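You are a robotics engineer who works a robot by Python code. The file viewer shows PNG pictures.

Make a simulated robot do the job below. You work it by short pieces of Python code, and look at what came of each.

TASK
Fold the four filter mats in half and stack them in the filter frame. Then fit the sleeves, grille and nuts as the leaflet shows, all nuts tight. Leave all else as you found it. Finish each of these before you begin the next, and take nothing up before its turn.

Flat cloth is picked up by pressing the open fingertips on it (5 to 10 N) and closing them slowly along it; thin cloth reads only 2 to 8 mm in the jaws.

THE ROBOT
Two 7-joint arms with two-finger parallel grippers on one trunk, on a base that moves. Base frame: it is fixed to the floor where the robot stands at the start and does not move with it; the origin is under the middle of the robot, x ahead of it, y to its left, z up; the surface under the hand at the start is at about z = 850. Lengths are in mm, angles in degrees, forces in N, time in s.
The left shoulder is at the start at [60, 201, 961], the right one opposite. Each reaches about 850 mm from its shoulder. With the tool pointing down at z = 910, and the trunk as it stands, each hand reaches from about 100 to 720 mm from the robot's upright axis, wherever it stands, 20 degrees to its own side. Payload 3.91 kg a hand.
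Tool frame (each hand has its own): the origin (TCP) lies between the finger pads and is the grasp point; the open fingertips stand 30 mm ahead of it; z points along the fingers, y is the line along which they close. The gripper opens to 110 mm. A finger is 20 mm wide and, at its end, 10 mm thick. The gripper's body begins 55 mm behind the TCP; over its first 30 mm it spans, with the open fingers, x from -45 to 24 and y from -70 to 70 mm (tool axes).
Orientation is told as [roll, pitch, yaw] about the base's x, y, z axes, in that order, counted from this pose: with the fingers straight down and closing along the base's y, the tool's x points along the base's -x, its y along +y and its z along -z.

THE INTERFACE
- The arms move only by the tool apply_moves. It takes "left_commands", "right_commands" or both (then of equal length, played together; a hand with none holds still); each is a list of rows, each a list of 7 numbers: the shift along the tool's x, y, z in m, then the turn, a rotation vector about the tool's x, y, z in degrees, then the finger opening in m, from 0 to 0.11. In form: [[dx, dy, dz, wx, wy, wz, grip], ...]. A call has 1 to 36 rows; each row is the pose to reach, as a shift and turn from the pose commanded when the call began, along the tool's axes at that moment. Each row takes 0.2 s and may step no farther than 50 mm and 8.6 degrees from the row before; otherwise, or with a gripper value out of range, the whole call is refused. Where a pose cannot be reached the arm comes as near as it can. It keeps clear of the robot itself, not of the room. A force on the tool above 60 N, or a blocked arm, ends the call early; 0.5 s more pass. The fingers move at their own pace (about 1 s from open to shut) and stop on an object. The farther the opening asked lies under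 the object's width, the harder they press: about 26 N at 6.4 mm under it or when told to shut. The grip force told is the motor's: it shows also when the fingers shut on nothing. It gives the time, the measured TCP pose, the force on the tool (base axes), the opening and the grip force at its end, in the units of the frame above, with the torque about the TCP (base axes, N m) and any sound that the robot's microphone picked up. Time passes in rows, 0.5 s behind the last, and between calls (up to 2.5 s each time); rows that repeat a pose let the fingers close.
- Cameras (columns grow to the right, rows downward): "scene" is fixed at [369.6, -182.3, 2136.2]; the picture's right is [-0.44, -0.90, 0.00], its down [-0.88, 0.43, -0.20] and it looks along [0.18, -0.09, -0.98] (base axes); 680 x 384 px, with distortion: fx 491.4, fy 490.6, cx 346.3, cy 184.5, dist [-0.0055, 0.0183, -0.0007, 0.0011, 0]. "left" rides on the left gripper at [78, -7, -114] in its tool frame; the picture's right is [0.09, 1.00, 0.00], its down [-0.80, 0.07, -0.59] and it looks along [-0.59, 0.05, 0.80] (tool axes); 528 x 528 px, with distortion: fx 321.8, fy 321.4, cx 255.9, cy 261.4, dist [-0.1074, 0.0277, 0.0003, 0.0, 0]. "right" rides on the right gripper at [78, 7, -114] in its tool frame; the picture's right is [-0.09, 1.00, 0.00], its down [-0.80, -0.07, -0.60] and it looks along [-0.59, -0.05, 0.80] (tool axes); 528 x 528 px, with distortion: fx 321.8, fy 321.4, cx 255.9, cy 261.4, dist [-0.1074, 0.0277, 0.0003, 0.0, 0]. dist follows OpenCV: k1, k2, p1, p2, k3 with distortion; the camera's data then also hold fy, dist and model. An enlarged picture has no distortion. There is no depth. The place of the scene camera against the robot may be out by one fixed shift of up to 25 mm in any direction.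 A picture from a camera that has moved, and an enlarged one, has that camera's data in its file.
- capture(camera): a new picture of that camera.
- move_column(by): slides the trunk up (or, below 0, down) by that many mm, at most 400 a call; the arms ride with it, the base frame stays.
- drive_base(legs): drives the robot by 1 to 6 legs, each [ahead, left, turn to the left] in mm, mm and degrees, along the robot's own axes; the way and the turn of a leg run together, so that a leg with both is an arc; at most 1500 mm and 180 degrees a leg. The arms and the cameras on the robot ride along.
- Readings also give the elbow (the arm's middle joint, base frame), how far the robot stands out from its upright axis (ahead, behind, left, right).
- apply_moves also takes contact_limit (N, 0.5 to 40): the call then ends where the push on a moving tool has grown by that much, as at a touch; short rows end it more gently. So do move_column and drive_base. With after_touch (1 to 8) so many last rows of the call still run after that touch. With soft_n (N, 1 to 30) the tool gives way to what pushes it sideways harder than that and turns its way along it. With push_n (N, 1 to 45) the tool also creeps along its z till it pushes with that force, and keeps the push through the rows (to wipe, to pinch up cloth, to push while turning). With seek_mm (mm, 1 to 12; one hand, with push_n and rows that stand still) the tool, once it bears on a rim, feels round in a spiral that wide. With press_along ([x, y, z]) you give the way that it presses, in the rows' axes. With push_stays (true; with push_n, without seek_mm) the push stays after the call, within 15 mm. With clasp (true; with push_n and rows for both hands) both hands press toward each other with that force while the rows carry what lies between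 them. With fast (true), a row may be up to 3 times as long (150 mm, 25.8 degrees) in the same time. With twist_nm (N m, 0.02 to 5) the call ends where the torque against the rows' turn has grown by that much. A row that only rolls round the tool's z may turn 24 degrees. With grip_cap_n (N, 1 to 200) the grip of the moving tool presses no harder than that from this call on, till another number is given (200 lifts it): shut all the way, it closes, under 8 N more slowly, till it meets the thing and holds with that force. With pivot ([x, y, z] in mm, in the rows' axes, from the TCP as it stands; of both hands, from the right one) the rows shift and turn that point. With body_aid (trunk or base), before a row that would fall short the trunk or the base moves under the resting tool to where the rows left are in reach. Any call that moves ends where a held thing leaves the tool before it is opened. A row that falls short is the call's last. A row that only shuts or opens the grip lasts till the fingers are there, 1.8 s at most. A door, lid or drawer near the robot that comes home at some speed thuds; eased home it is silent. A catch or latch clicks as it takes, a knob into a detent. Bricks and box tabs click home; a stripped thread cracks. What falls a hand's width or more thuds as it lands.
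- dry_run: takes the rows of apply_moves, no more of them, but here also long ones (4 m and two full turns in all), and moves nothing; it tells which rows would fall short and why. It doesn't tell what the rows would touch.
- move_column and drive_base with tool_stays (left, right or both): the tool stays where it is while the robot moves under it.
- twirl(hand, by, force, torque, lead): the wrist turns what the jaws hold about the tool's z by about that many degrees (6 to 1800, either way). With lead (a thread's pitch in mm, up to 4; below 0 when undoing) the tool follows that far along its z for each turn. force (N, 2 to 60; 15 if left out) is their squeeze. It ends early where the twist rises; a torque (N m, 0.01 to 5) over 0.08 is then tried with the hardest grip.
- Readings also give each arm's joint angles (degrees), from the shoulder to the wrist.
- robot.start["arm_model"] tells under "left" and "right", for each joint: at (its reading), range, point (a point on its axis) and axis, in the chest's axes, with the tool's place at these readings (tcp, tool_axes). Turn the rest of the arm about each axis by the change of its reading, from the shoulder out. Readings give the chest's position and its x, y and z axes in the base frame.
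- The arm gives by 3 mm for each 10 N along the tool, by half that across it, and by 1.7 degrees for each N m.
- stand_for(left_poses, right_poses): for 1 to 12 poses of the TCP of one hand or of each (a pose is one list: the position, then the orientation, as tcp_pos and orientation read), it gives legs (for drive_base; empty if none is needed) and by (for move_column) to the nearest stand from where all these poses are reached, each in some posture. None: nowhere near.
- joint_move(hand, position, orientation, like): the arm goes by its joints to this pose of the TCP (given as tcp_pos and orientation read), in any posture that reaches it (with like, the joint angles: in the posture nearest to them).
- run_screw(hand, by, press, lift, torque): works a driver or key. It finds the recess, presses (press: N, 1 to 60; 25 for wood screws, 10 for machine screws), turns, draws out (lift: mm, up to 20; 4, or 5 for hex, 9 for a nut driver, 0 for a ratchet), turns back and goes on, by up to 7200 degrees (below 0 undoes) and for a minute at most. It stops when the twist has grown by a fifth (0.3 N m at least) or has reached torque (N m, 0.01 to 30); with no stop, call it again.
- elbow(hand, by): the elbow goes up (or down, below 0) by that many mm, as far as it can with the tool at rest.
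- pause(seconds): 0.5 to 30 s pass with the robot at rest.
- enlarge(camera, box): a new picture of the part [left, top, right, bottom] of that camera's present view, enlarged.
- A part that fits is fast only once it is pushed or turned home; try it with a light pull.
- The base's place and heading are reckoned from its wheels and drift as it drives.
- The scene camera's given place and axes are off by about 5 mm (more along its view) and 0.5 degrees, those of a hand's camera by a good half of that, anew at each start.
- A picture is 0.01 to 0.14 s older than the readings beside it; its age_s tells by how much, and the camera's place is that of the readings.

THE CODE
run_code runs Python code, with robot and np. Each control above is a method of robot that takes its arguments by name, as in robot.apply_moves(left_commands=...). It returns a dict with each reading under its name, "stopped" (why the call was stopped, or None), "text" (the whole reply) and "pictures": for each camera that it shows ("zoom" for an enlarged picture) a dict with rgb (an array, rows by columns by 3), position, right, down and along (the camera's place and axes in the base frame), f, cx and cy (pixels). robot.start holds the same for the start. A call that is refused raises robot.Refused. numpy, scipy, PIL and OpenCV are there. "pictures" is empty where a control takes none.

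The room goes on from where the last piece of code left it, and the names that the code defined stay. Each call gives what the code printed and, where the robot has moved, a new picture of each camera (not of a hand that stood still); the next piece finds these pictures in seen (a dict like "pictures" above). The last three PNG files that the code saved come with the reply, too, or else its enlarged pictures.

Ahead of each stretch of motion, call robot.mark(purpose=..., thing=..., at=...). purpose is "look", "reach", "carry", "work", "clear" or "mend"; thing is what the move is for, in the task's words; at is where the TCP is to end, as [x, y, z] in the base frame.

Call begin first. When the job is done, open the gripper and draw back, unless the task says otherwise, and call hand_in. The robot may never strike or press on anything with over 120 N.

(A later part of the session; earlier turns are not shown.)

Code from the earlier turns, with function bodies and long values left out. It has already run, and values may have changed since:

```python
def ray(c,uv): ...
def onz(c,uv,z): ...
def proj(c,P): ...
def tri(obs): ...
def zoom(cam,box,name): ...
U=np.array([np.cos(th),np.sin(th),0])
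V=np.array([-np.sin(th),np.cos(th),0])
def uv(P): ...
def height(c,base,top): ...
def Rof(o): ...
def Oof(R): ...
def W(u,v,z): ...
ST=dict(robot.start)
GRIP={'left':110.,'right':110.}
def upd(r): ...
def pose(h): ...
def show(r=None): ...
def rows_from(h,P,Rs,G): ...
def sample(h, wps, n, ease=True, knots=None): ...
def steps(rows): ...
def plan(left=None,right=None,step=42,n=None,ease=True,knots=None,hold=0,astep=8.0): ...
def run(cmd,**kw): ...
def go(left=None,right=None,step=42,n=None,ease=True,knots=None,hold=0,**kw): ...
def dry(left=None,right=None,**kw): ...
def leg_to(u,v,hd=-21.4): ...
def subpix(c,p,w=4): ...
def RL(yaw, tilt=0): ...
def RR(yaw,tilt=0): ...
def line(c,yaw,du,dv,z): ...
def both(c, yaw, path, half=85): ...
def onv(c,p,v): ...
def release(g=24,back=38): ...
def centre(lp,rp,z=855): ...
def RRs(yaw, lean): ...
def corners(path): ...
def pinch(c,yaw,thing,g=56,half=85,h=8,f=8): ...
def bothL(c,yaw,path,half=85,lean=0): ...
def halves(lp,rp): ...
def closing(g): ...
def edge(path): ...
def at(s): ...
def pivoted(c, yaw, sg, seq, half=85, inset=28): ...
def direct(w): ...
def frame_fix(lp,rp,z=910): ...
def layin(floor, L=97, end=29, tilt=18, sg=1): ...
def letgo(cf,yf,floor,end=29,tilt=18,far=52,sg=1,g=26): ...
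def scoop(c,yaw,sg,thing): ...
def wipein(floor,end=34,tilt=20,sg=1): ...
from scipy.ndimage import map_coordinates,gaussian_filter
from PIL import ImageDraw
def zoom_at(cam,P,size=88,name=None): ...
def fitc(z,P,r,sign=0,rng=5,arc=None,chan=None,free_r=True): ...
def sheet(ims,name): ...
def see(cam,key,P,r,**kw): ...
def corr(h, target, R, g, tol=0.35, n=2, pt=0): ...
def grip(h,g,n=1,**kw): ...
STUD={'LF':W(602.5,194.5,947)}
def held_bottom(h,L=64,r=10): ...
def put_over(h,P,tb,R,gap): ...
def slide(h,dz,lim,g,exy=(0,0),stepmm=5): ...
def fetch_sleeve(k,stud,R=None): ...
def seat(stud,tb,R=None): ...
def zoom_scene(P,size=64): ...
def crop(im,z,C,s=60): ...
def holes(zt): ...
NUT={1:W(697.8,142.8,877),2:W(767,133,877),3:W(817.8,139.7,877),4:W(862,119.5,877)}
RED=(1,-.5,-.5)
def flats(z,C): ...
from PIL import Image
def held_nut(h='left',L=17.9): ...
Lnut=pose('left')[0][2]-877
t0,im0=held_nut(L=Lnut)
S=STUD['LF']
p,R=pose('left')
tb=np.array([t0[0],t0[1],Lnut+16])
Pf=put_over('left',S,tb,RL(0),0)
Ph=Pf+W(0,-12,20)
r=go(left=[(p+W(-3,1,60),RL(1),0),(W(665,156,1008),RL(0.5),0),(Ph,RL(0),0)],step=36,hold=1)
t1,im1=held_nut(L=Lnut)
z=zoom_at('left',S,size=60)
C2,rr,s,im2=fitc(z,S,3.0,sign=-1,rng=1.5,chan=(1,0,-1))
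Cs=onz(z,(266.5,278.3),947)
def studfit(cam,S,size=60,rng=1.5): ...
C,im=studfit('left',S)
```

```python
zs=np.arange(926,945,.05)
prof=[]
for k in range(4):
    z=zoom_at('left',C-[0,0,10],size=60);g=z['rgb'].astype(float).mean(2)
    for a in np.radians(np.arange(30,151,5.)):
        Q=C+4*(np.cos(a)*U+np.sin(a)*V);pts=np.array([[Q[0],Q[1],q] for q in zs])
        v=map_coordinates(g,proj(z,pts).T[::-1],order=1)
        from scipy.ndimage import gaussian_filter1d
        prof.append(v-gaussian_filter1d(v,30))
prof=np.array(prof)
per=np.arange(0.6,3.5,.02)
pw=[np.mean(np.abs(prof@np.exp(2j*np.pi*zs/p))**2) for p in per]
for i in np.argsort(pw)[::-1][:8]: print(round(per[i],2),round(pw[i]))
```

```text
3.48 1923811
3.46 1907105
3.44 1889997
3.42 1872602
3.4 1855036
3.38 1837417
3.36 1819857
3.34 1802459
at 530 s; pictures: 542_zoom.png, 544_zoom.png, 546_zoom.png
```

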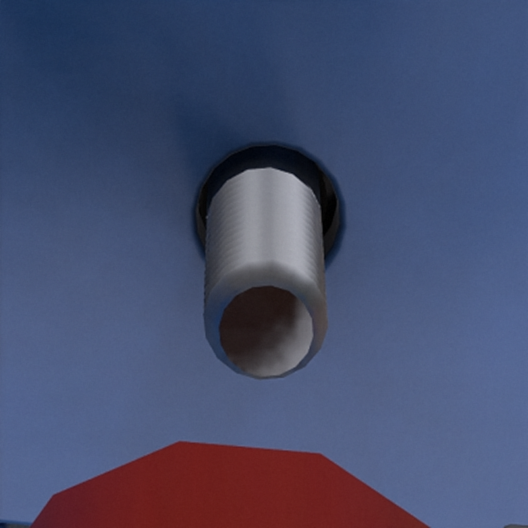

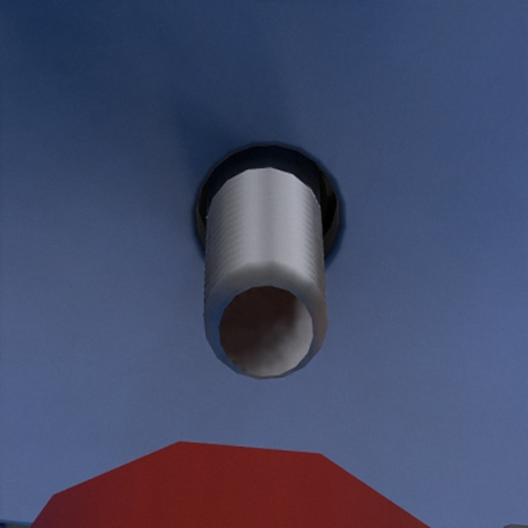

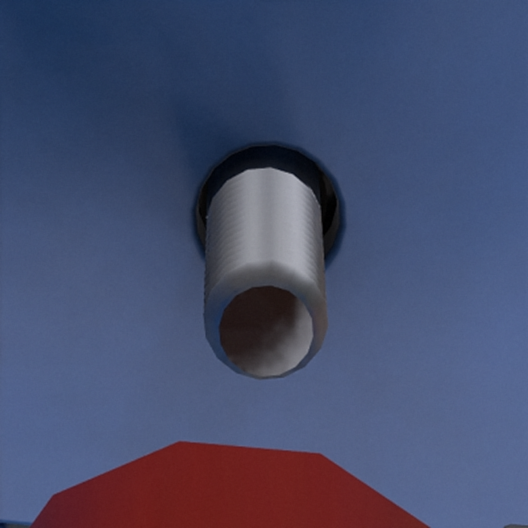

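```python
m=(zs>928)&(zs<942)
pp=prof[:,m];pp=pp-gaussian_filter1d(pp,20,axis=1,mode='nearest');w=np.hanning(m.sum())
pw=[np.mean(np.abs((pp*w)@np.exp(2j*np.pi*zs[m]/p))**2) for p in per]
for i in np.argsort(pw)[::-1][:6]: print(round(per[i],2),round(pw[i]))
```

```text
1.26 15401
1.28 15060
1.24 14620
1.3 13763
1.22 12778
1.32 11819
at 530 s; pictures: none, as the robot has not moved
```

```python
STUD['LF']=C
tb=np.array([1.35,-1.35,Lnut+16])
Pf=put_over('left',C,tb,RL(0),0);print(uv(Pf))
robot.mark(purpose='carry',thing='first nut',at=Pf.tolist())
r=go(left=[(Pf+[0,0,4],RL(0),0)],step=10,hold=1)
p,R=pose('left');e=uv(C)-uv(p+R@tb);print('err',e)
show(r)
```

```text
[603.8 194.4 980.9]
err [-0.9 -0.1 -3.7]
left uvz [604.6 194.4 984.6] o [   0.3    0.2 -111.6] F [ 0.4  0.  -0.7] T [-0.01, 0.05, 0.0] w 27.7 gf 26.1 q [ -6.2  21.3  -0.6 113.9 -26.6  49.6 -66.3]
right uvz [ 590.8 -420.6 1060.5] o [ 0.   0.2 33.7] F [0.4 0.2 0. ] T [-0.02, 0.08, -0.03] w 38.7 gf 0.0 q [  9.9  10.4 -14.8  97.8 -17.4  64.7 -73. ]
base uv [202.5  -9.1] -21.6 chest z 1090.8 t 531.5
at 532 s; pictures: scene, left
```

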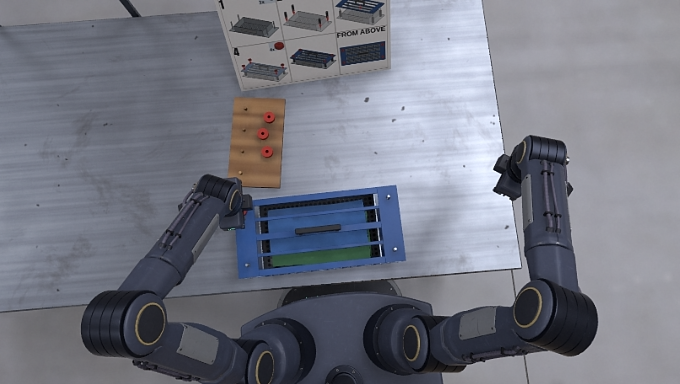

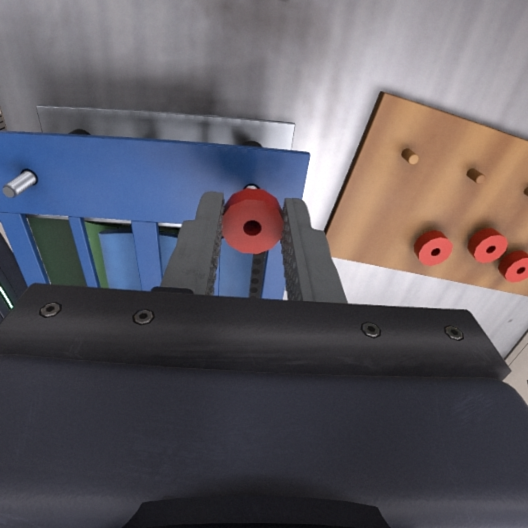

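```python
r=slide('left',20,4,0,exy=(-0.8,-0.1),stepmm=2)
show(r);print(r['text'])
p,R=pose('left');e=uv(C)-uv(p+R@tb);print('err',e)
t,im=held_nut(L=Lnut);im.save('a.png')
```

```text
STOPPED: stopped in row 10 (left hand): the force on the tool changed by as much as was asked; the commanded pose now lies on the row's line, as far along as the tool got
STOPPED: stopped in row 10 (left hand): the force on the tool changed by as much as was asked; the commanded pose now lies on the row's line, as far along as the tool got
left uvz [603.8 194.2 964.5] o [   0.2    0.2 -111.6] F [ 0.6  0.7 -1.7] T [0.01, 0.02, -0.03] w 27.1 gf 25.6 q [ -5.7  23.7  -1.3 115.1 -27.9  46.  -65.3]
right uvz [ 590.9 -420.5 1060.6] o [ 0.   0.2 33.7] F [0.4 0.3 0.1] T [-0.02, 0.08, -0.04] w 38.7 gf 0.1 q [  9.9  10.4 -14.8  97.8 -17.5  64.7 -73. ]
base uv [202.5  -9.1] -21.6 chest z 1090.8 t 534.3
time: 534.3
left_tcp_pos: [633.0, -39.5, 964.5]
left_orientation: [0.2, 0.2, -111.6]
left_force: [0.6, 0.7, -1.7]
left_wrist_torque: [0.01, 0.02, -0.03]
left_grip_width: 27.1
left_grasp_force: 25.6
left_joint angles: [-5.7, 23.7, -1.3, 115.1, -27.9, 46.0, -65.3]
left_elbow: [474.0, 123.0, 1386.0]
right_tcp_pos: [396.7, -607.1, 1060.6]
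right_orientation: [0.0, 0.2, 33.7]
right_force: [0.4, 0.3, 0.1]
right_wrist_torque: [-0.02, 0.08, -0.04]
right_grip_width: 38.7
right_grasp_force: 0.1
right_joint angles: [9.9, 10.4, -14.8, 97.8, -17.5, 64.7, -73.0]
right_elbow: [178.0, -427.0, 1400.0]
left joints allow a turn about the tool's z of: [120.0, -320.0]
trunk travel left (down, up): [-535.0, 55.0]
robot x, y, heading: [185.2, -82.3, -21.6]
stands out: [460.0, 290.0, 360.0, 500.0]
chest position: [186.1, -81.0, 1090.8]
chest axes: [[0.931, -0.3649, -0.0017], [0.3649, 0.931, 0.0003], [0.0014, -0.0009, 1.0]]
stopped in row 10 (left hand): the force on the tool changed by as much as was asked; the commanded pose now lies on the row's line, as far along as the tool got
err [-0.1  0.1 16.4]
nut hole in tool [0.37, -1.39, 17.89] r 4.44 s 7.5
at 534 s; pictures: scene, left, a.png
```

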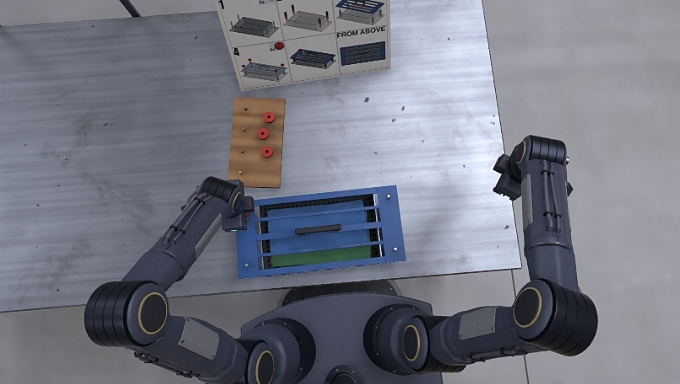

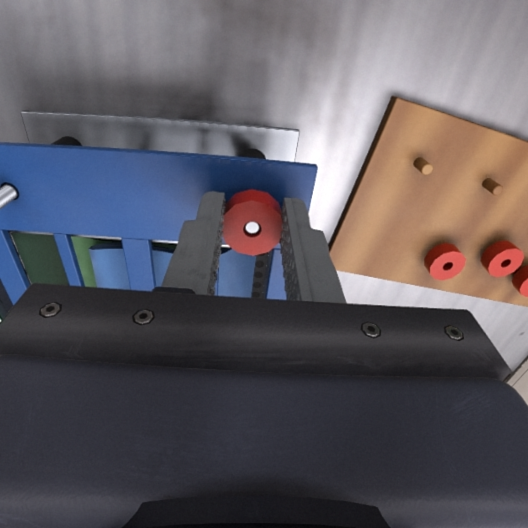

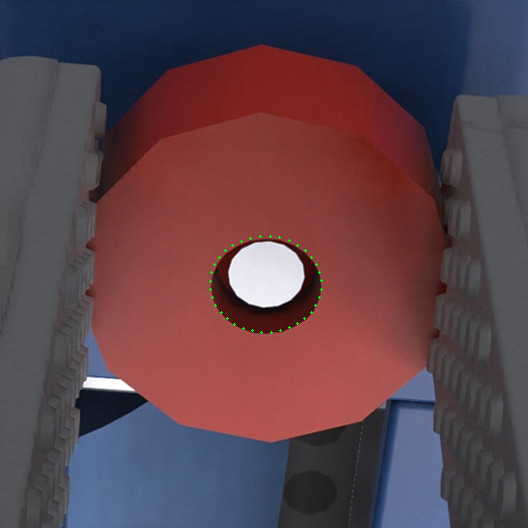

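```python
def nut_state(S,h='left',z0=None,name=None):
    # fit the height of the nut's top from its hole, which lies on the stud's axis
    p,R=pose(h);z0=p[2]-17 if z0 is None else z0
    P=np.array([S[0],S[1],z0]);z=zoom_at(h,P,size=100);img=z['rgb'].astype(float)
    g=gaussian_filter(img@np.array(RED),1.0)
    return z
zA=nut_state(C)
pA=pose('left')[0].copy()
robot.mark(purpose='work',thing='first nut',at=(pA-[0,0,2.5]).tolist())
r=upd(robot.twirl(hand='left',by=720,lead=1.25))
print(r['text'])
show()
zB=nut_state(C);Image.fromarray(zB['rgb']).save('a.png')
```

```text
time: 567.0
left_tcp_pos: [633.0, -40.8, 962.2]
left_orientation: [0.1, -0.5, -111.9]
left_force: [0.2, -0.1, -0.2]
left_mean force: [-0.04, 0.42, -0.91]
left_wrist_torque: [0.01, 0.02, -0.02]
left_grip_width: 42.2
left_grasp_force: 0.0
left_joint angles: [0.1, 24.2, 5.3, 115.1, -30.6, 46.6, -63.4]
left_elbow: [481.0, 134.0, 1381.0]
right_tcp_pos: [396.7, -607.2, 1060.5]
right_orientation: [0.0, 0.2, 33.7]
right_force: [0.4, 0.3, -0.1]
right_mean force: [0.34, 0.29, 0.03]
right_wrist_torque: [-0.02, 0.08, -0.03]
right_grip_width: 38.7
right_grasp_force: 0.0
right_joint angles: [9.9, 10.4, -14.8, 97.8, -17.4, 64.7, -73.0]
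right_elbow: [178.0, -427.0, 1400.0]
trunk travel left (down, up): [-535.0, 55.0]
robot x, y, heading: [185.2, -82.3, -21.6]
stands out: [460.0, 290.0, 370.0, 500.0]
chest position: [186.0, -81.1, 1090.8]
chest axes: [[0.931, -0.365, -0.0016], [0.365, 0.931, 0.0004], [0.0013, -0.0009, 1.0]]
fingers rolled: 720.0
strokes: 6
left uvz [604.2 193.  962.2] o [   0.1   -0.5 -111.9] F [ 0.2 -0.1 -0.2] T [0.01, 0.02, -0.02] w 42.2 gf 0.0 q [  0.1  24.2   5.3 115.1 -30.6  46.6 -63.4]
right uvz [ 590.9 -420.6 1060.5] o [ 0.   0.2 33.7] F [ 0.4  0.3 -0.1] T [-0.02, 0.08, -0.03] w 38.7 gf 0.0 q [  9.9  10.4 -14.8  97.8 -17.4  64.7 -73. ]
base uv [202.5  -9.1] -21.6 chest z 1090.8 t 567.0
at 567 s; pictures: scene, left, a.png
```

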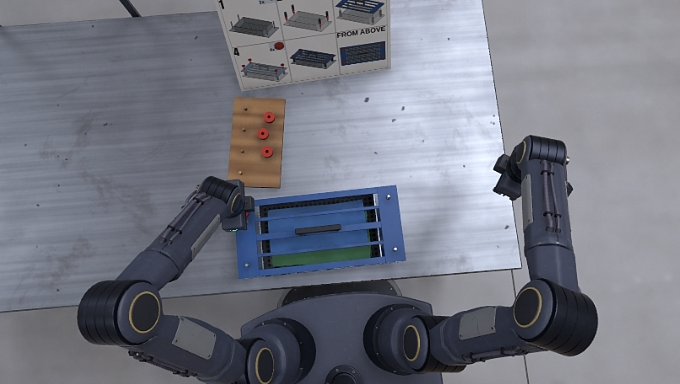

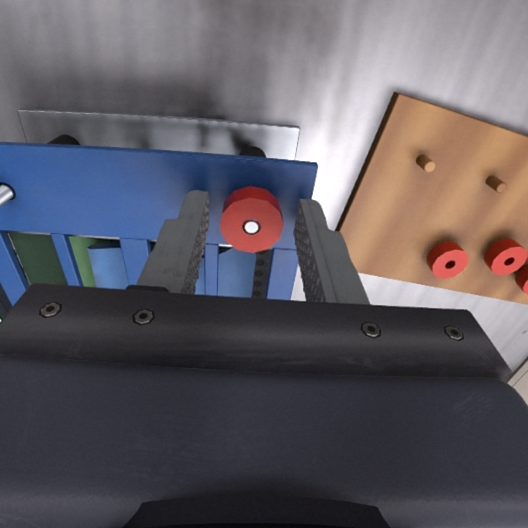

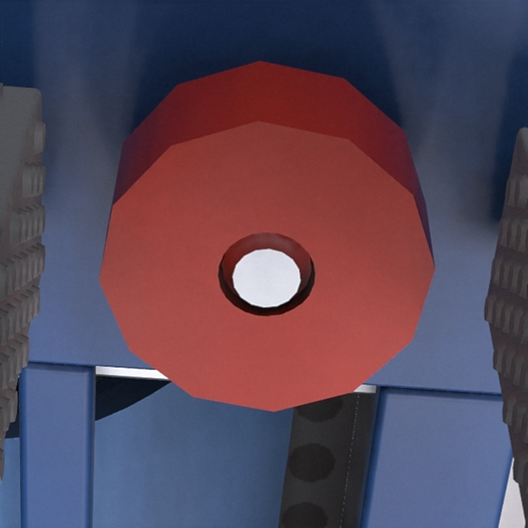

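```python
GRIP['left']=43
pA=pose('left')[0].copy()
robot.mark(purpose='work',thing='first nut',at=(pA-[0,0,5.5]).tolist())
r=upd(robot.twirl(hand='left',by=1800,lead=1.25,torque=0.5))
print('\n'.join(l for l in r['text'].split('\n') if not l.startswith(('right','chest','stands','trunk','robot'))))
show()
zB=nut_state(C);Image.fromarray(zB['rgb']).save('a.png')
```

```text
time: 613.1
left_tcp_pos: [632.1, -41.7, 960.5]
left_orientation: [-0.2, -0.1, -86.5]
left_force: [0.2, -0.2, -0.4]
left_mean force: [0.38, 0.25, -1.26]
left_wrist_torque: [0.02, 0.04, -0.01]
left_grip_width: 42.0
left_grasp_force: 0.0
left_joint angles: [-2.6, 24.5, 2.3, 115.0, -29.4, 46.2, -38.8]
left_elbow: [481.0, 127.0, 1382.0]
fingers rolled: 747.0
strokes: 8
stopped: the twist at the wrist rose to the torque asked for
left uvz [603.7 191.8 960.5] o [ -0.2  -0.1 -86.5] F [ 0.2 -0.2 -0.4] T [0.02, 0.04, -0.01] w 42.0 gf 0.0 q [ -2.6  24.5   2.3 115.  -29.4  46.2 -38.8]
right uvz [ 590.8 -420.6 1060.5] o [ 0.   0.2 33.7] F [0.4 0.  0. ] T [0.01, 0.07, -0.03] w 38.7 gf 0.1 q [  9.9  10.4 -14.8  97.8 -17.5  64.7 -73. ]
base uv [202.5  -9.1] -21.6 chest z 1090.9 t 613.1
at 613 s; pictures: scene, left, a.png
```

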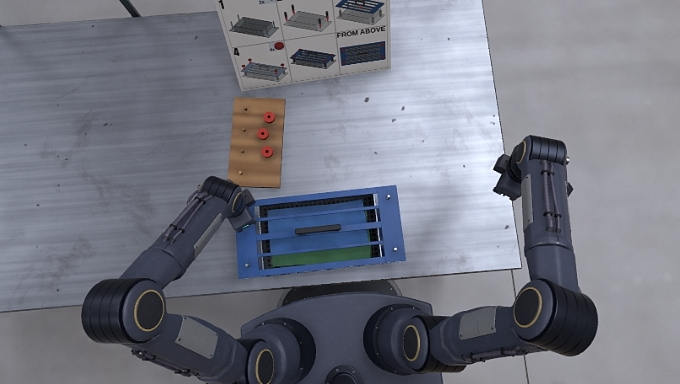

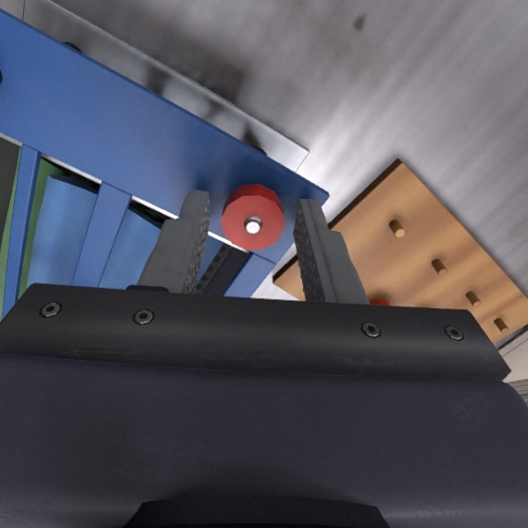

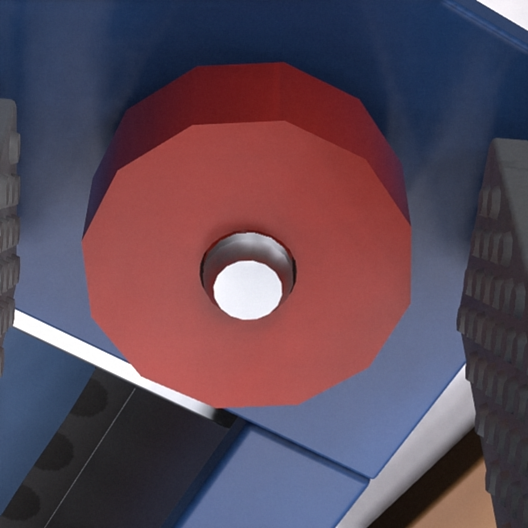

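```python
def circ_axis(zm,C,zr,rr,arc=(0,360),chan=None,e=0.12):
    img=zm['rgb'].astype(float);gs=[gaussian_filter(img[...,k],1.0) for k in range(3)]
    a=np.radians(np.arange(arc[0],arc[1],4.));D=np.outer(np.cos(a),U)+np.outer(np.sin(a),V);out=[]
    for zz in zr:
        for r_ in rr:
            Q=np.array([C[0],C[1],zz])
            pi,po=proj(zm,Q+D*(r_-e)).T[::-1],proj(zm,Q+D*(r_+e)).T[::-1]
            d=np.sqrt(sum((map_coordinates(g,pi,order=1,mode='nearest')-map_coordinates(g,po,order=1,mode='nearest'))**2 for g in gs))
            out.append((np.mean(np.sqrt(d)),zz,r_))
    return sorted(out)[::-1]
o=circ_axis(z,C,np.arange(921,932,.2),np.arange(4.8,6.0,.05),arc=(-20,200));print('grille hole',np.round(o[:3],2).tolist())
C1,im=studfit('left',C,size=100,rng=4)
zB=zoom_at('left',C1-[0,0,8],size=110)
o=circ_axis(zB,C1,np.arange(941,947,.1),np.arange(4.2,4.5,.05),arc=(10,230));print('nut hole',np.round(o[:3],2).tolist())
def nut_ring(zm,C,zr,arc,ri=(14.4,14.5,14.6,14.7),phs=np.arange(-15,15,1.)):
    img=zm['rgb'].astype(float);gs=[gaussian_filter(img[...,k],1.0) for k in range(3)]
    a=np.arange(arc[0],arc[1],2.);D=np.outer(np.cos(np.radians(a)),U)+np.outer(np.sin(np.radians(a)),V);out=[]
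    for ph in phs:
        k=1/np.cos(np.radians((a-ph+15)%30-15))
        for zz in zr:
            for r_ in ri:
                Q=np.array([C[0],C[1],zz])
                pi,po=proj(zm,Q+D*(k*r_-.12)[:,None]).T[::-1],proj(zm,Q+D*(k*r_+.12)[:,None]).T[::-1]
                d=np.sqrt(sum((map_coordinates(g,pi,order=1,mode='nearest')-map_coordinates(g,po,order=1,mode='nearest'))**2 for g in gs))
                out.append((np.mean(np.sqrt(d)),zz,r_,ph))
    return sorted(out)[::-1]
o=nut_ring(zB,C1,np.arange(941,947,.2),(0,360));print('nut top',np.round(o[:3],2).tolist())
o2=nut_ring(zB,C1,np.arange(922,933,.1),(55,175),ri=(o[0][2],),phs=[o[0][3]]);print('nut bottom',np.round(o2[:3],2).tolist())
Image.fromarray(zB['rgb']).save('a.png')
zs_=zoom('scene',[225,175,425,295],'fr')
```

```text
grille hole [[6.9, 930.2, 4.8], [6.89, 930.2, 4.85], [6.86, 930.0, 4.8]]
stud [601.08, 194.7, 947.0] s 13.84
nut hole [[8.78, 944.4, 4.3], [8.74, 944.3, 4.3], [8.67, 944.3, 4.25]]
nut top [[7.33, 943.8, 14.5, 3.0], [7.28, 943.8, 14.5, 2.0], [7.23, 943.8, 14.5, 4.0]]
nut bottom [[6.32, 931.7, 14.5, 3.0], [6.27, 931.8, 14.5, 3.0], [6.25, 931.6, 14.5, 3.0]]
at 613 s; pictures: a.png, fr.png
```

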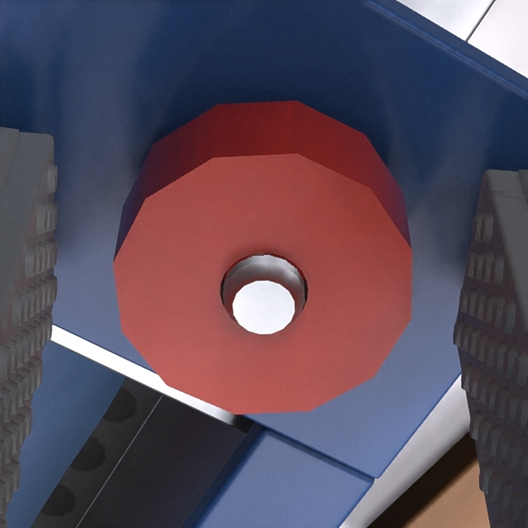

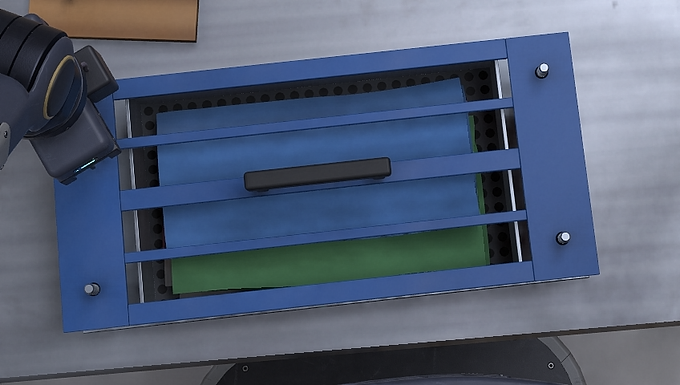

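```python
import os
fs=[f for f in os.listdir('pics') if 'zoom' not in f];fs.sort(key=lambda s:int(s.split('_')[0]) if s.split('_')[0].isdigit() else -1);print(fs[-40:])
im=Image.open('pics/'+[f for f in fs if 'left' in f][-1]);print(im.info)
```

```text
['543_left.png', '543_left.json', '545_left.json', '545_left.png', '548_scene.png', '548_left.json', '548_right.png', '548_right.json', '548_left.png', '548_scene.json', '550_left.png', '550_left.json', '552_scene.png', '552_right.png', '552_left.json', '552_left.png', '552_right.json', '552_scene.json', '553_left.json', '553_left.png', '556_left.json', '556_left.png', '558_scene.png', '558_left.png', '558_right.png', '558_scene.json', '558_right.json', '558_left.json', '560_left.json', '560_left.png', '562_right.json', '562_scene.json', '562_left.png', '562_scene.png', '562_right.png', '562_left.json', '563_left.json', '563_left.png', '565_left.json', '565_left.png']
{}
at 613 s; pictures: none, as the robot has not moved
```

```python
import json
def loadpic(n):
    d=json.load(open(f'pics/{n}.json'));d={k:(np.array(v) if isinstance(v,list) else v) for k,v in d.items()};d['rgb']=np.array(Image.open(f'pics/{n}.png').convert('RGB'));return d
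A=loadpic('545_left');B=loadpic('565_left');print({k:v for k,v in A.items() if k!='rgb'})
for n in [f[:-5] for f in sorted(os.listdir('pics')) if f.endswith('left.json') and int(f.split('_')[0])>480]:
    print(n,uv(loadpic(n)['position']),end='; ')
Image.fromarray(A['rgb'][60:300,120:360]).resize((960,960),Image.BICUBIC).save('a.png')
Image.fromarray(B['rgb'][100:340,120:360]).resize((960,960),Image.BICUBIC).save('b.png')
```

```text
{'position': array([ 649.9,   25.3, 1115.5]), 'right': array([ 1. , -0.3, -0. ]), 'down': array([-0.2, -0.8,  0.6]), 'along': array([-0.2, -0.6, -0.8]), 'f': 321.8, 'cx': 255.9, 'cy': 261.4, 'fy': 321.4, 'dist': array([-0.1,  0. ,  0. ,  0. ,  0. ]), 'model': 'radial', 'age_s': 0.013}
486_left [ 530.4  335.8 1187.5]; 491_left [ 531.1  335.2 1187.7]; 495_left [ 531.1  335.2 1187.7]; 497_left [ 531.1  335.2 1187.7]; 503_left [ 531.1  335.3 1187.7]; 508_left [ 692.   221.  1063.3]; 510_left [ 692.   221.  1063.3]; 512_left [ 692.   221.  1063.3]; 514_left [ 692.   221.  1063.3]; 516_left [ 692.   221.  1063.3]; 517_left [ 692.   221.  1063.3]; 521_left [ 692.   221.  1063.3]; 526_left [ 692.6  219.9 1008.3]; 527_left [ 692.6  219.9 1008.3]; 530_left [ 595.9  260.7 1115.5]; 532_left [ 595.9  260.7 1115.5]; 534_left [ 595.9  260.7 1115.5]; 535_left [ 595.9  260.7 1115.5]; 537_left [ 595.9  260.7 1115.5]; 539_left [ 595.9  260.7 1115.5]; 541_left [ 595.9  260.7 1115.5]; 543_left [ 595.9  260.7 1115.5]; 545_left [ 595.9  260.7 1115.5]; 548_left [ 597.7  272.8 1098.8]; 550_left [ 597.2  272.5 1078.7]; 552_left [ 597.2  272.5 1078.7]; 553_left [ 597.2  272.5 1078.7]; 556_left [ 598.2  272.7 1075.4]; 558_left [ 598.2  272.7 1075.4]; 560_left [ 565.3  260.8 1074.3]; 562_left [ 565.3  260.8 1074.3]; 563_left [ 565.3  260.8 1074.3]; 565_left [ 565.3  260.8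 1074.3];
at 613 s; pictures: a.png, b.png
```

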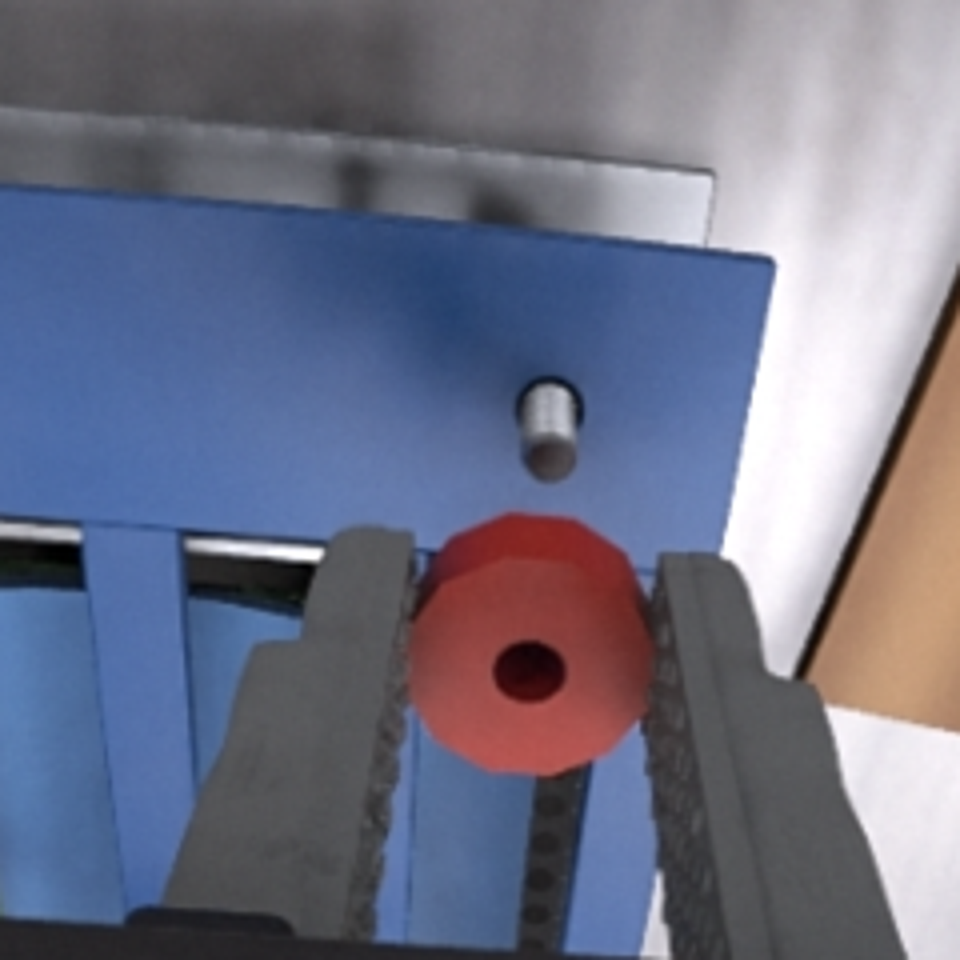

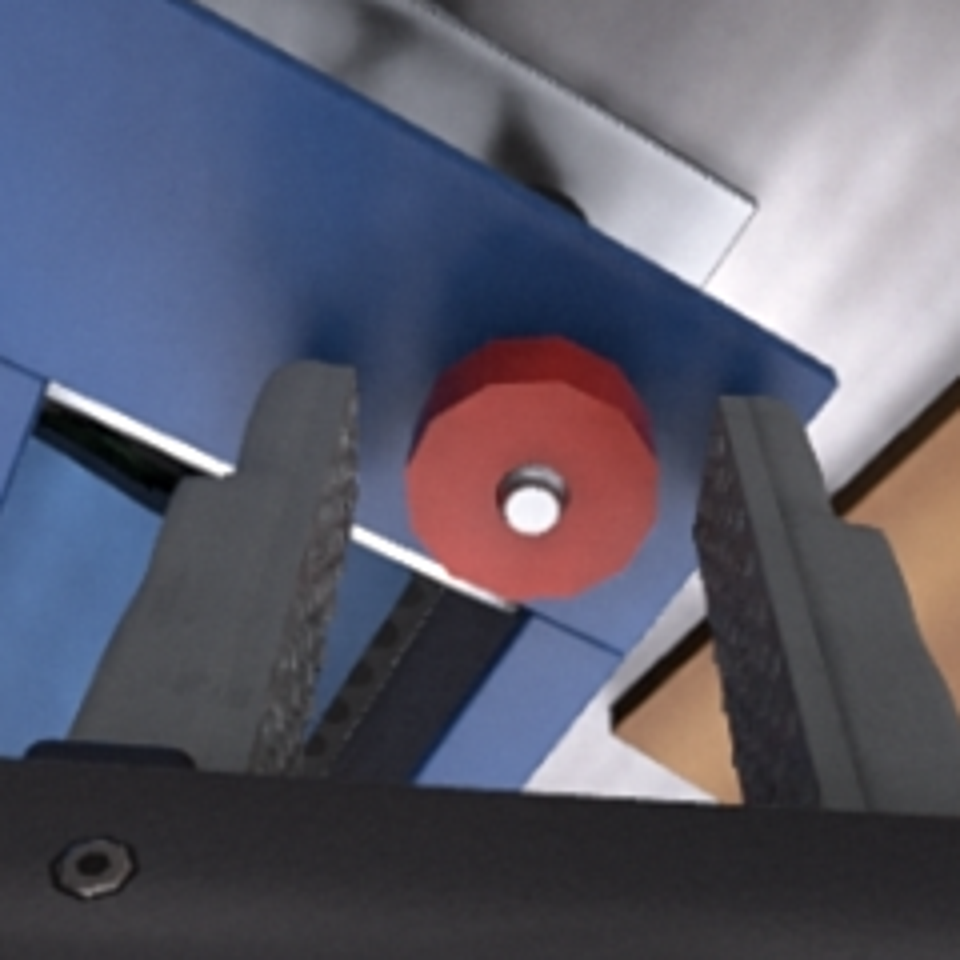

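```python
Pc=onz(A,(120+775/4-.5,60+263/4-.5),926);print(uv(Pc))
ims=[];info=[]
for n in ['503_left','521_left','545_left','552_left','565_left']:
    c=loadpic(n);q=proj(c,Pc);x0,y0=int(q[0])-15,int(q[1])-15;info.append((n,x0,y0))
    im=Image.fromarray(c['rgb']).crop((x0,y0,x0+30,y0+30)).resize((300,300),Image.BICUBIC);d=ImageDraw.Draw(im)
    x,y=(q[0]-x0+.5)*10,(q[1]-y0+.5)*10;d.ellipse([x-2,y-2,x+2,y+2],fill=(0,255,0));ims.append(im)
sh=Image.new('RGB',(1500,300));[sh.paste(i,(300*k,0)) for k,i in enumerate(ims)];sh.save('a.png');print(info)
```

```text
[632.1 220.7 926. ]
[('503_left', 342, 181), ('521_left', 74, 10), ('545_left', 298, 110), ('552_left', 301, 151), ('565_left', 317, 179)]
at 613 s; pictures: a.png
```

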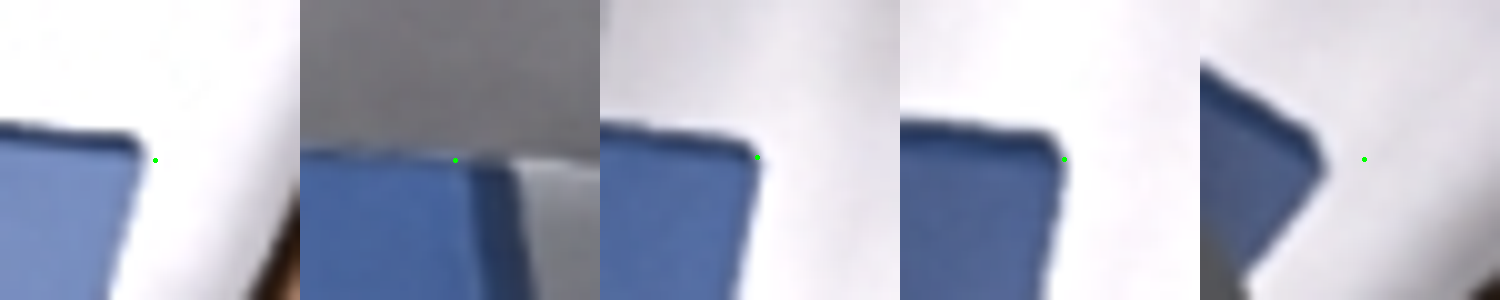

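```python
pts=[(146,153),(168,160),(161,160),(167,155)]
obs=[(loadpic(n),(x0+p[0]/10-.5,y0+p[1]/10-.5)) for (n,x0,y0),p in zip(info,pts)]
P,res=tri(obs);print('grille corner',np.round(uv(P),2).tolist(),np.round(res,2).tolist())
# LN stud top & LF stud top in several views
ims=[];info2=[]
for n,key in [('503_left','LF'),('545_left','LF'),('552_left','LF'),('503_left','LN'),('545_left','LN'),('548_left','LN')]:
    c=loadpic(n);q=proj(c,STUD[key]);x0,y0=int(q[0])-20,int(q[1])-25;info2.append((n,x0,y0))
    im=Image.fromarray(c['rgb']).crop((x0,y0,x0+50,y0+40)).resize((500,400),Image.BICUBIC);d=ImageDraw.Draw(im)
    a=np.radians(np.arange(0,360,15.));D=np.outer(np.cos(a),U)+np.outer(np.sin(a),V)
    for Q,col in ((STUD[key]+3*D,(0,255,0)),(STUD[key]-[0,0,947-P[2]]+5.35*D,(255,255,0))):
        for q in proj(c,Q):
            x,y=(q[0]-x0+.5)*10,(q[1]-y0+.5)*10;d.ellipse([x-2,y-2,x+2,y+2],fill=col)
    ims.append(im)
sh=Image.new('RGB',(1500,800));[sh.paste(i,(500*(k%3),400*(k//3))) for k,i in enumerate(ims)];sh.save('a.png')
```

```text
grille corner [632.15, 220.61, 924.73] [0.61, 0.21, 0.47, 0.3]
at 613 s; pictures: a.png
```

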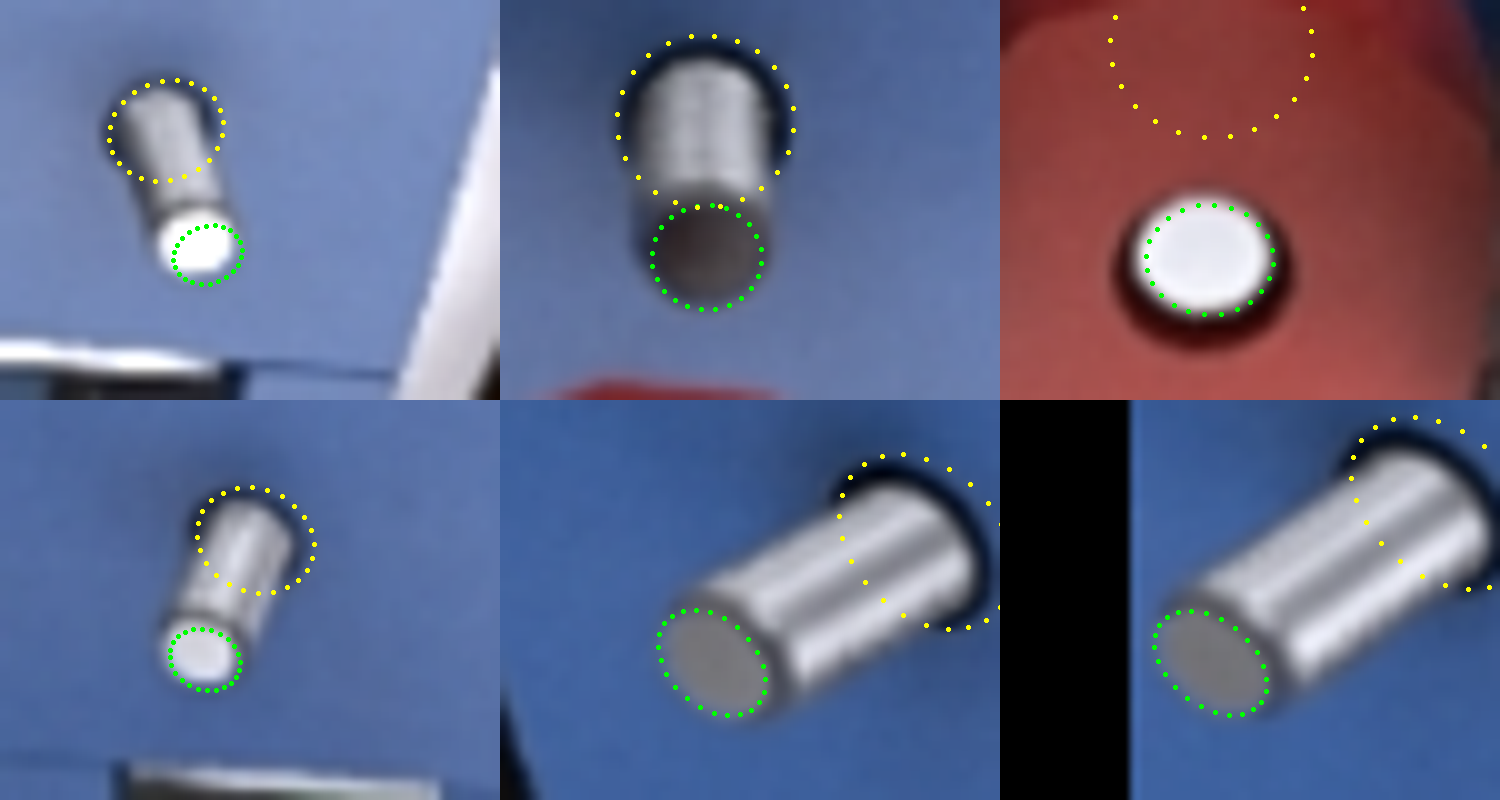

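```python
NUT[2]
cands=[]
for f in sorted(os.listdir('pics')):
    if f.endswith('.json') and ('left' in f or 'right' in f or 'zoom' in f):
        d=json.load(open('pics/'+f))
        if 'position' not in d: continue
        c={k:(np.array(v) if isinstance(v,list) else v) for k,v in d.items()}
        for k in (1,4):
            Q=NUT[k]-c['position'];w=Q@c['along']
            if w<50: continue
            x=c['cx']+c['f']*(Q@c['right'])/w;y=c['cy']+c['f']*(Q@c['down'])/w
            if 0<x<528 and 0<y<(290 if 'zoom' not in f else 528): cands.append((round(np.degrees(np.arctan2(-Q[2],np.hypot(Q[0],Q[1])))),round(c['f']/np.linalg.norm(Q),1),f[:-5],k))
print(sorted(cands)[:40])
# board corner
Pb=onz(loadpic('545_left'),(383,74),861);print(uv(Pb))
ims=[];info=[]
for n in ['503_left','545_left','552_left','565_left','526_left','521_left']:
    c=loadpic(n);q=proj(c,Pb);x0,y0=int(q[0])-15,int(q[1])-15;info.append((n,x0,y0))
    im=Image.fromarray(c['rgb']).crop((x0,y0,x0+30,y0+30)).resize((300,300),Image.BICUBIC);d=ImageDraw.Draw(im)
    x,y=(q[0]-x0+.5)*10,(q[1]-y0+.5)*10;d.ellipse([x-2,y-2,x+2,y+2],fill=(0,255,0));ims.append(im)
sh=Image.new('RGB',(900,600));[sh.paste(i,(300*(k%3),300*(k//3))) for k,i in enumerate(ims)];sh.save('a.png');print(info)
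```

```text
[(17, np.float64(0.9), '374_zoom', 4), (30, np.float64(1.1), '377_left', 1), (30, np.float64(1.6), '375_zoom', 1), (37, np.float64(0.6), '305_right', 4), (37, np.float64(1.1), '380_zoom', 1), (38, np.float64(0.6), '480_left', 4), (38, np.float64(0.6), '486_left', 4), (38, np.float64(0.6), '491_left', 4), (38, np.float64(0.6), '495_left', 4), (38, np.float64(0.6), '497_left', 4), (38, np.float64(0.6), '503_left', 4), (38, np.float64(1.1), '353_zoom', 1), (40, np.float64(1.7), '009_zoom', 1), (42, np.float64(0.7), '370_right', 4), (42, np.float64(1.3), '447_left', 1), (43, np.float64(0.8), '419_left', 4), (43, np.float64(0.8), '421_left', 4), (43, np.float64(0.8), '424_left', 4), (43, np.float64(0.8), '425_left', 4), (43, np.float64(0.8), '427_left', 4), (43, np.float64(1.2), '508_left', 4), (43, np.float64(1.2), '510_left', 4), (43, np.float64(1.2), '512_left', 4), (43, np.float64(1.2), '514_left', 4), (43, np.float64(1.2), '516_left', 4), (43, np.float64(1.2), '517_left', 4), (43, np.float64(1.2), '521_left', 4), (43, np.float64(6.1), '515_zoom', 4), (44, np.float64(1.4), '431_left', 1), (45, np.float64(0.5), '018_left', 4), (45, np.float64(0.5), '021_left', 4), (45, np.float64(0.7), '278_right', 1), (46, np.float64(1.0), '391_left', 4), (46, np.float64(1.0), '392_left', 4), (46, np.float64(1.0), '394_left', 4), (46, np.float64(1.0), '396_left', 4), (46, np.float64(1.0), '398_left', 4), (46, np.float64(1.0), '400_left', 4), (46, np.float64(1.0), '402_left', 4), (46, np.float64(1.0), '404_left', 4)]
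[687.7 248.3 861. ]
[('503_left', 383, 135), ('545_left', 367, 59), ('552_left', 378, 83), ('565_left', 387, 145), ('526_left', 236, -75), ('521_left', 235, -41)]
at 613 s; pictures: a.png
```

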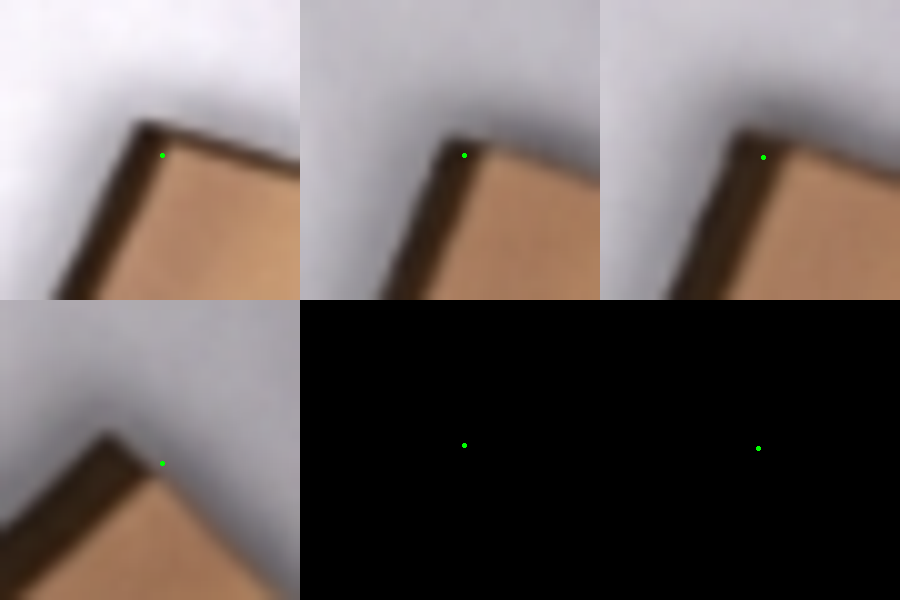

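```python
pts=[(172,143),(190,146),(197,147),(158,172)]
obs=[(loadpic(n),(x0+p[0]/10-.5,y0+p[1]/10-.5)) for (n,x0,y0),p in zip(info,pts)]
P,res=tri(obs);print('board corner',np.round(uv(P),2).tolist(),np.round(res,2).tolist())
ims=[]
for n,k,hw in [('374_zoom',4,40),('377_left',1,40),('375_zoom',1,50),('447_left',1,40),('515_zoom',4,170),('565_left',2,60)]:
    c=loadpic(n);q=proj(c,NUT[k]);x0,y0=int(q[0])-hw,int(q[1])-hw
    ims.append(Image.fromarray(c['rgb']).crop((x0,y0,x0+2*hw,y0+2*hw)).resize((400,400),Image.BICUBIC))
sh=Image.new('RGB',(1200,800));[sh.paste(i,(400*(k%3),400*(k//3))) for k,i in enumerate(ims)];sh.save('a.png')
z_=zoom('scene',[262,36,292,56],'icon');z_=zoom('scene',[285,42,345,76],'p5')
```

```text
board corner [692.03, 248.1, 854.0] [0.42, 0.7, 0.69, 0.85]
at 613 s; pictures: a.png, icon.png, p5.png
```

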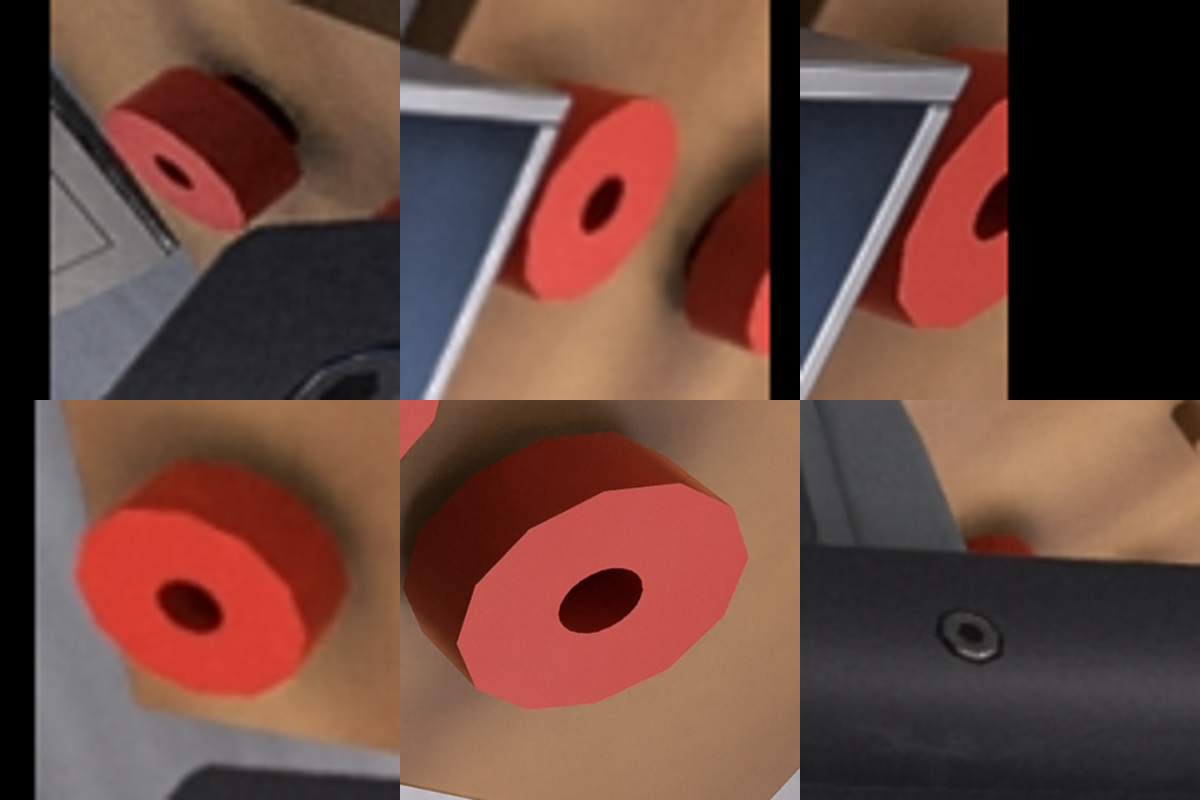

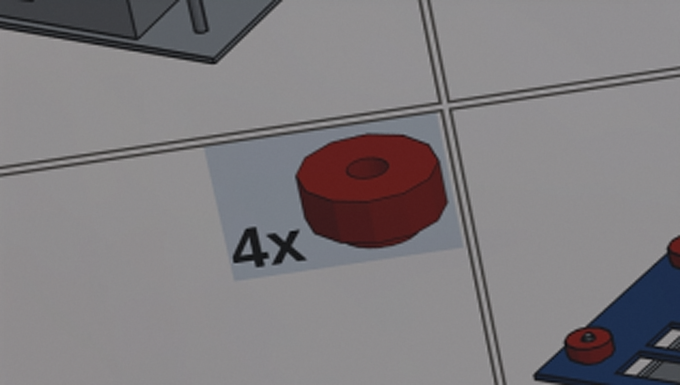

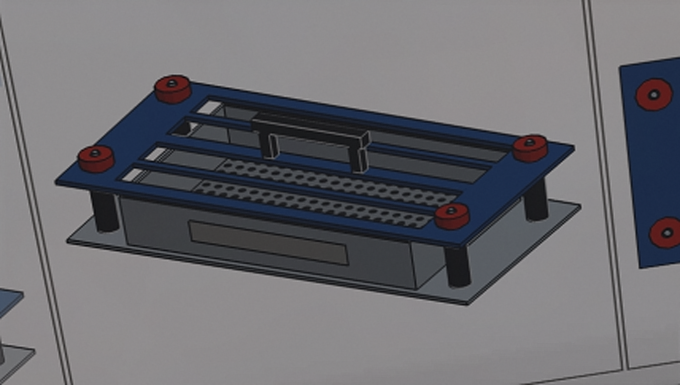

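```python
import cv2
s0=loadpic('548_scene');s1=robot.capture(camera='scene')['pictures']['scene']
def shift_of(a,b,c,hw=9):
    x,y=int(c[0]),int(c[1]);A_=cv2.cvtColor(a['rgb'],cv2.COLOR_RGB2GRAY).astype(np.float32);B_=cv2.cvtColor(b['rgb'],cv2.COLOR_RGB2GRAY).astype(np.float32)
    t=cv2.resize(A_[y-hw:y+hw,x-hw:x+hw],None,fx=8,fy=8,interpolation=cv2.INTER_CUBIC);s=cv2.resize(B_[y-hw-6:y+hw+6,x-hw-6:x+hw+6],None,fx=8,fy=8,interpolation=cv2.INTER_CUBIC)
    m=cv2.matchTemplate(s,t,cv2.TM_CCOEFF_NORMED);_,v,_,l=cv2.minMaxLoc(m);d=np.array(l)/8-6
    return uv(onz(b,np.array([x,y])+d,926))-uv(onz(b,(x,y),926)),v
for nm,c in (('RF',(391,192)),('RN',(399,254)),('LN',(244,271))): print(nm,shift_of(s0,s1,c))
rr=robot.capture(camera='right')['pictures']['right'];Image.fromarray(rr['rgb']).save('a.png')
r0=loadpic('548_right');Image.fromarray(r0['rgb']).save('b.png')
```

```text
RF (array([0., 0., 0.]), 0.9980369210243225)
RN (array([0., 0., 0.]), 0.9945558905601501)
LN (array([-0.3, -0.3,  0. ]), 0.9779966473579407)
at 613 s; pictures: a.png, b.png
```

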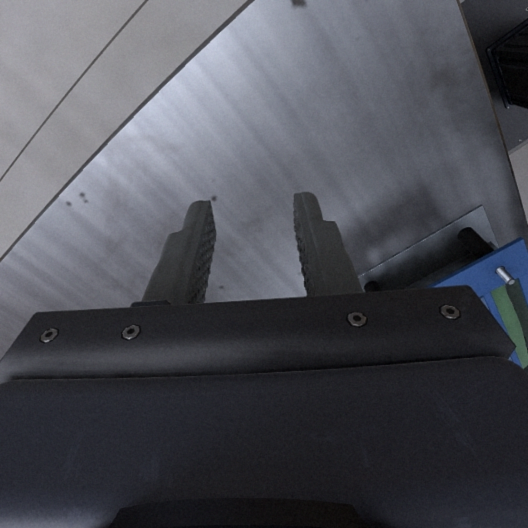

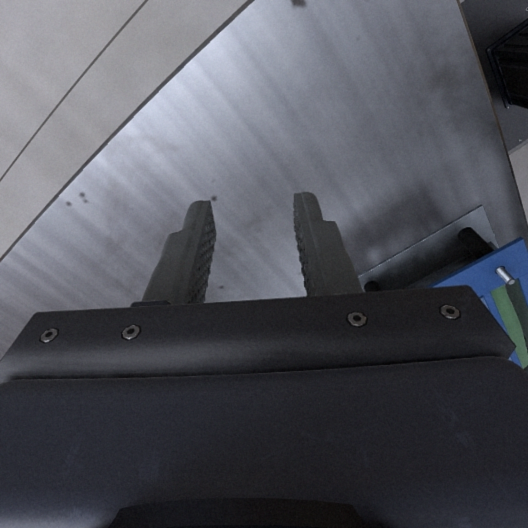

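```python
def tw(**kw):
    r=upd(robot.twirl(hand='left',**kw));GRIP['left']=ST['left_grip_width']+1.2
    print(' | '.join(l for l in r['text'].split('\n') if not l.startswith(('right','chest','stands','trunk','robot','left_elbow','left_tcp','left_joint'))))
    print('uvz',uv(ST['left_tcp_pos']),ST['left_joint angles']);return r
robot.mark(purpose='work',thing='first nut',at=pose('left')[0].tolist())
r=tw(by=20,lead=1.25,torque=0.8)
C1,im=studfit('left',C1,size=100,rng=2)
zB=zoom_at('left',C1-[0,0,8],size=110)
o=nut_ring(zB,C1,np.arange(942,946,.2),(0,360));print('nut top',np.round(o[:2],2).tolist())
s1=robot.capture(camera='scene')['pictures']['scene']
for nm,c in (('RF',(391,192)),('RN',(399,254)),('LN',(244,271))): print(nm,shift_of(s0,s1,c))
```

```text
time: 616.7 | left_orientation: [-0.2, 0.0, -106.4] | left_force: [0.2, -0.2, -0.2] | left_mean force: [-0.18, -0.3, 0.02] | left_wrist_torque: [0.02, 0.04, -0.01] | left_grip_width: 42.2 | left_grasp_force: 0.1 | fingers rolled: 20.0 | strokes: 1
uvz [603.8 192.  960.4] [0.7, 24.7, 6.3, 115.0, -31.5, 47.1, -56.8]
stud [601.98, 195.7, 947.0] s 12.72
nut top [[6.99, 944.0, 14.4, 3.0], [6.94, 944.0, 14.4, 2.0]]
RF (array([0., 0., 0.]), 0.9978211522102356)
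RN (array([0., 0., 0.]), 0.9951642155647278)
LN (array([-0.3, -0.3,  0. ]), 0.9800381660461426)
at 617 s; pictures: scene, left, 574_zoom.png, 576_zoom.png
```

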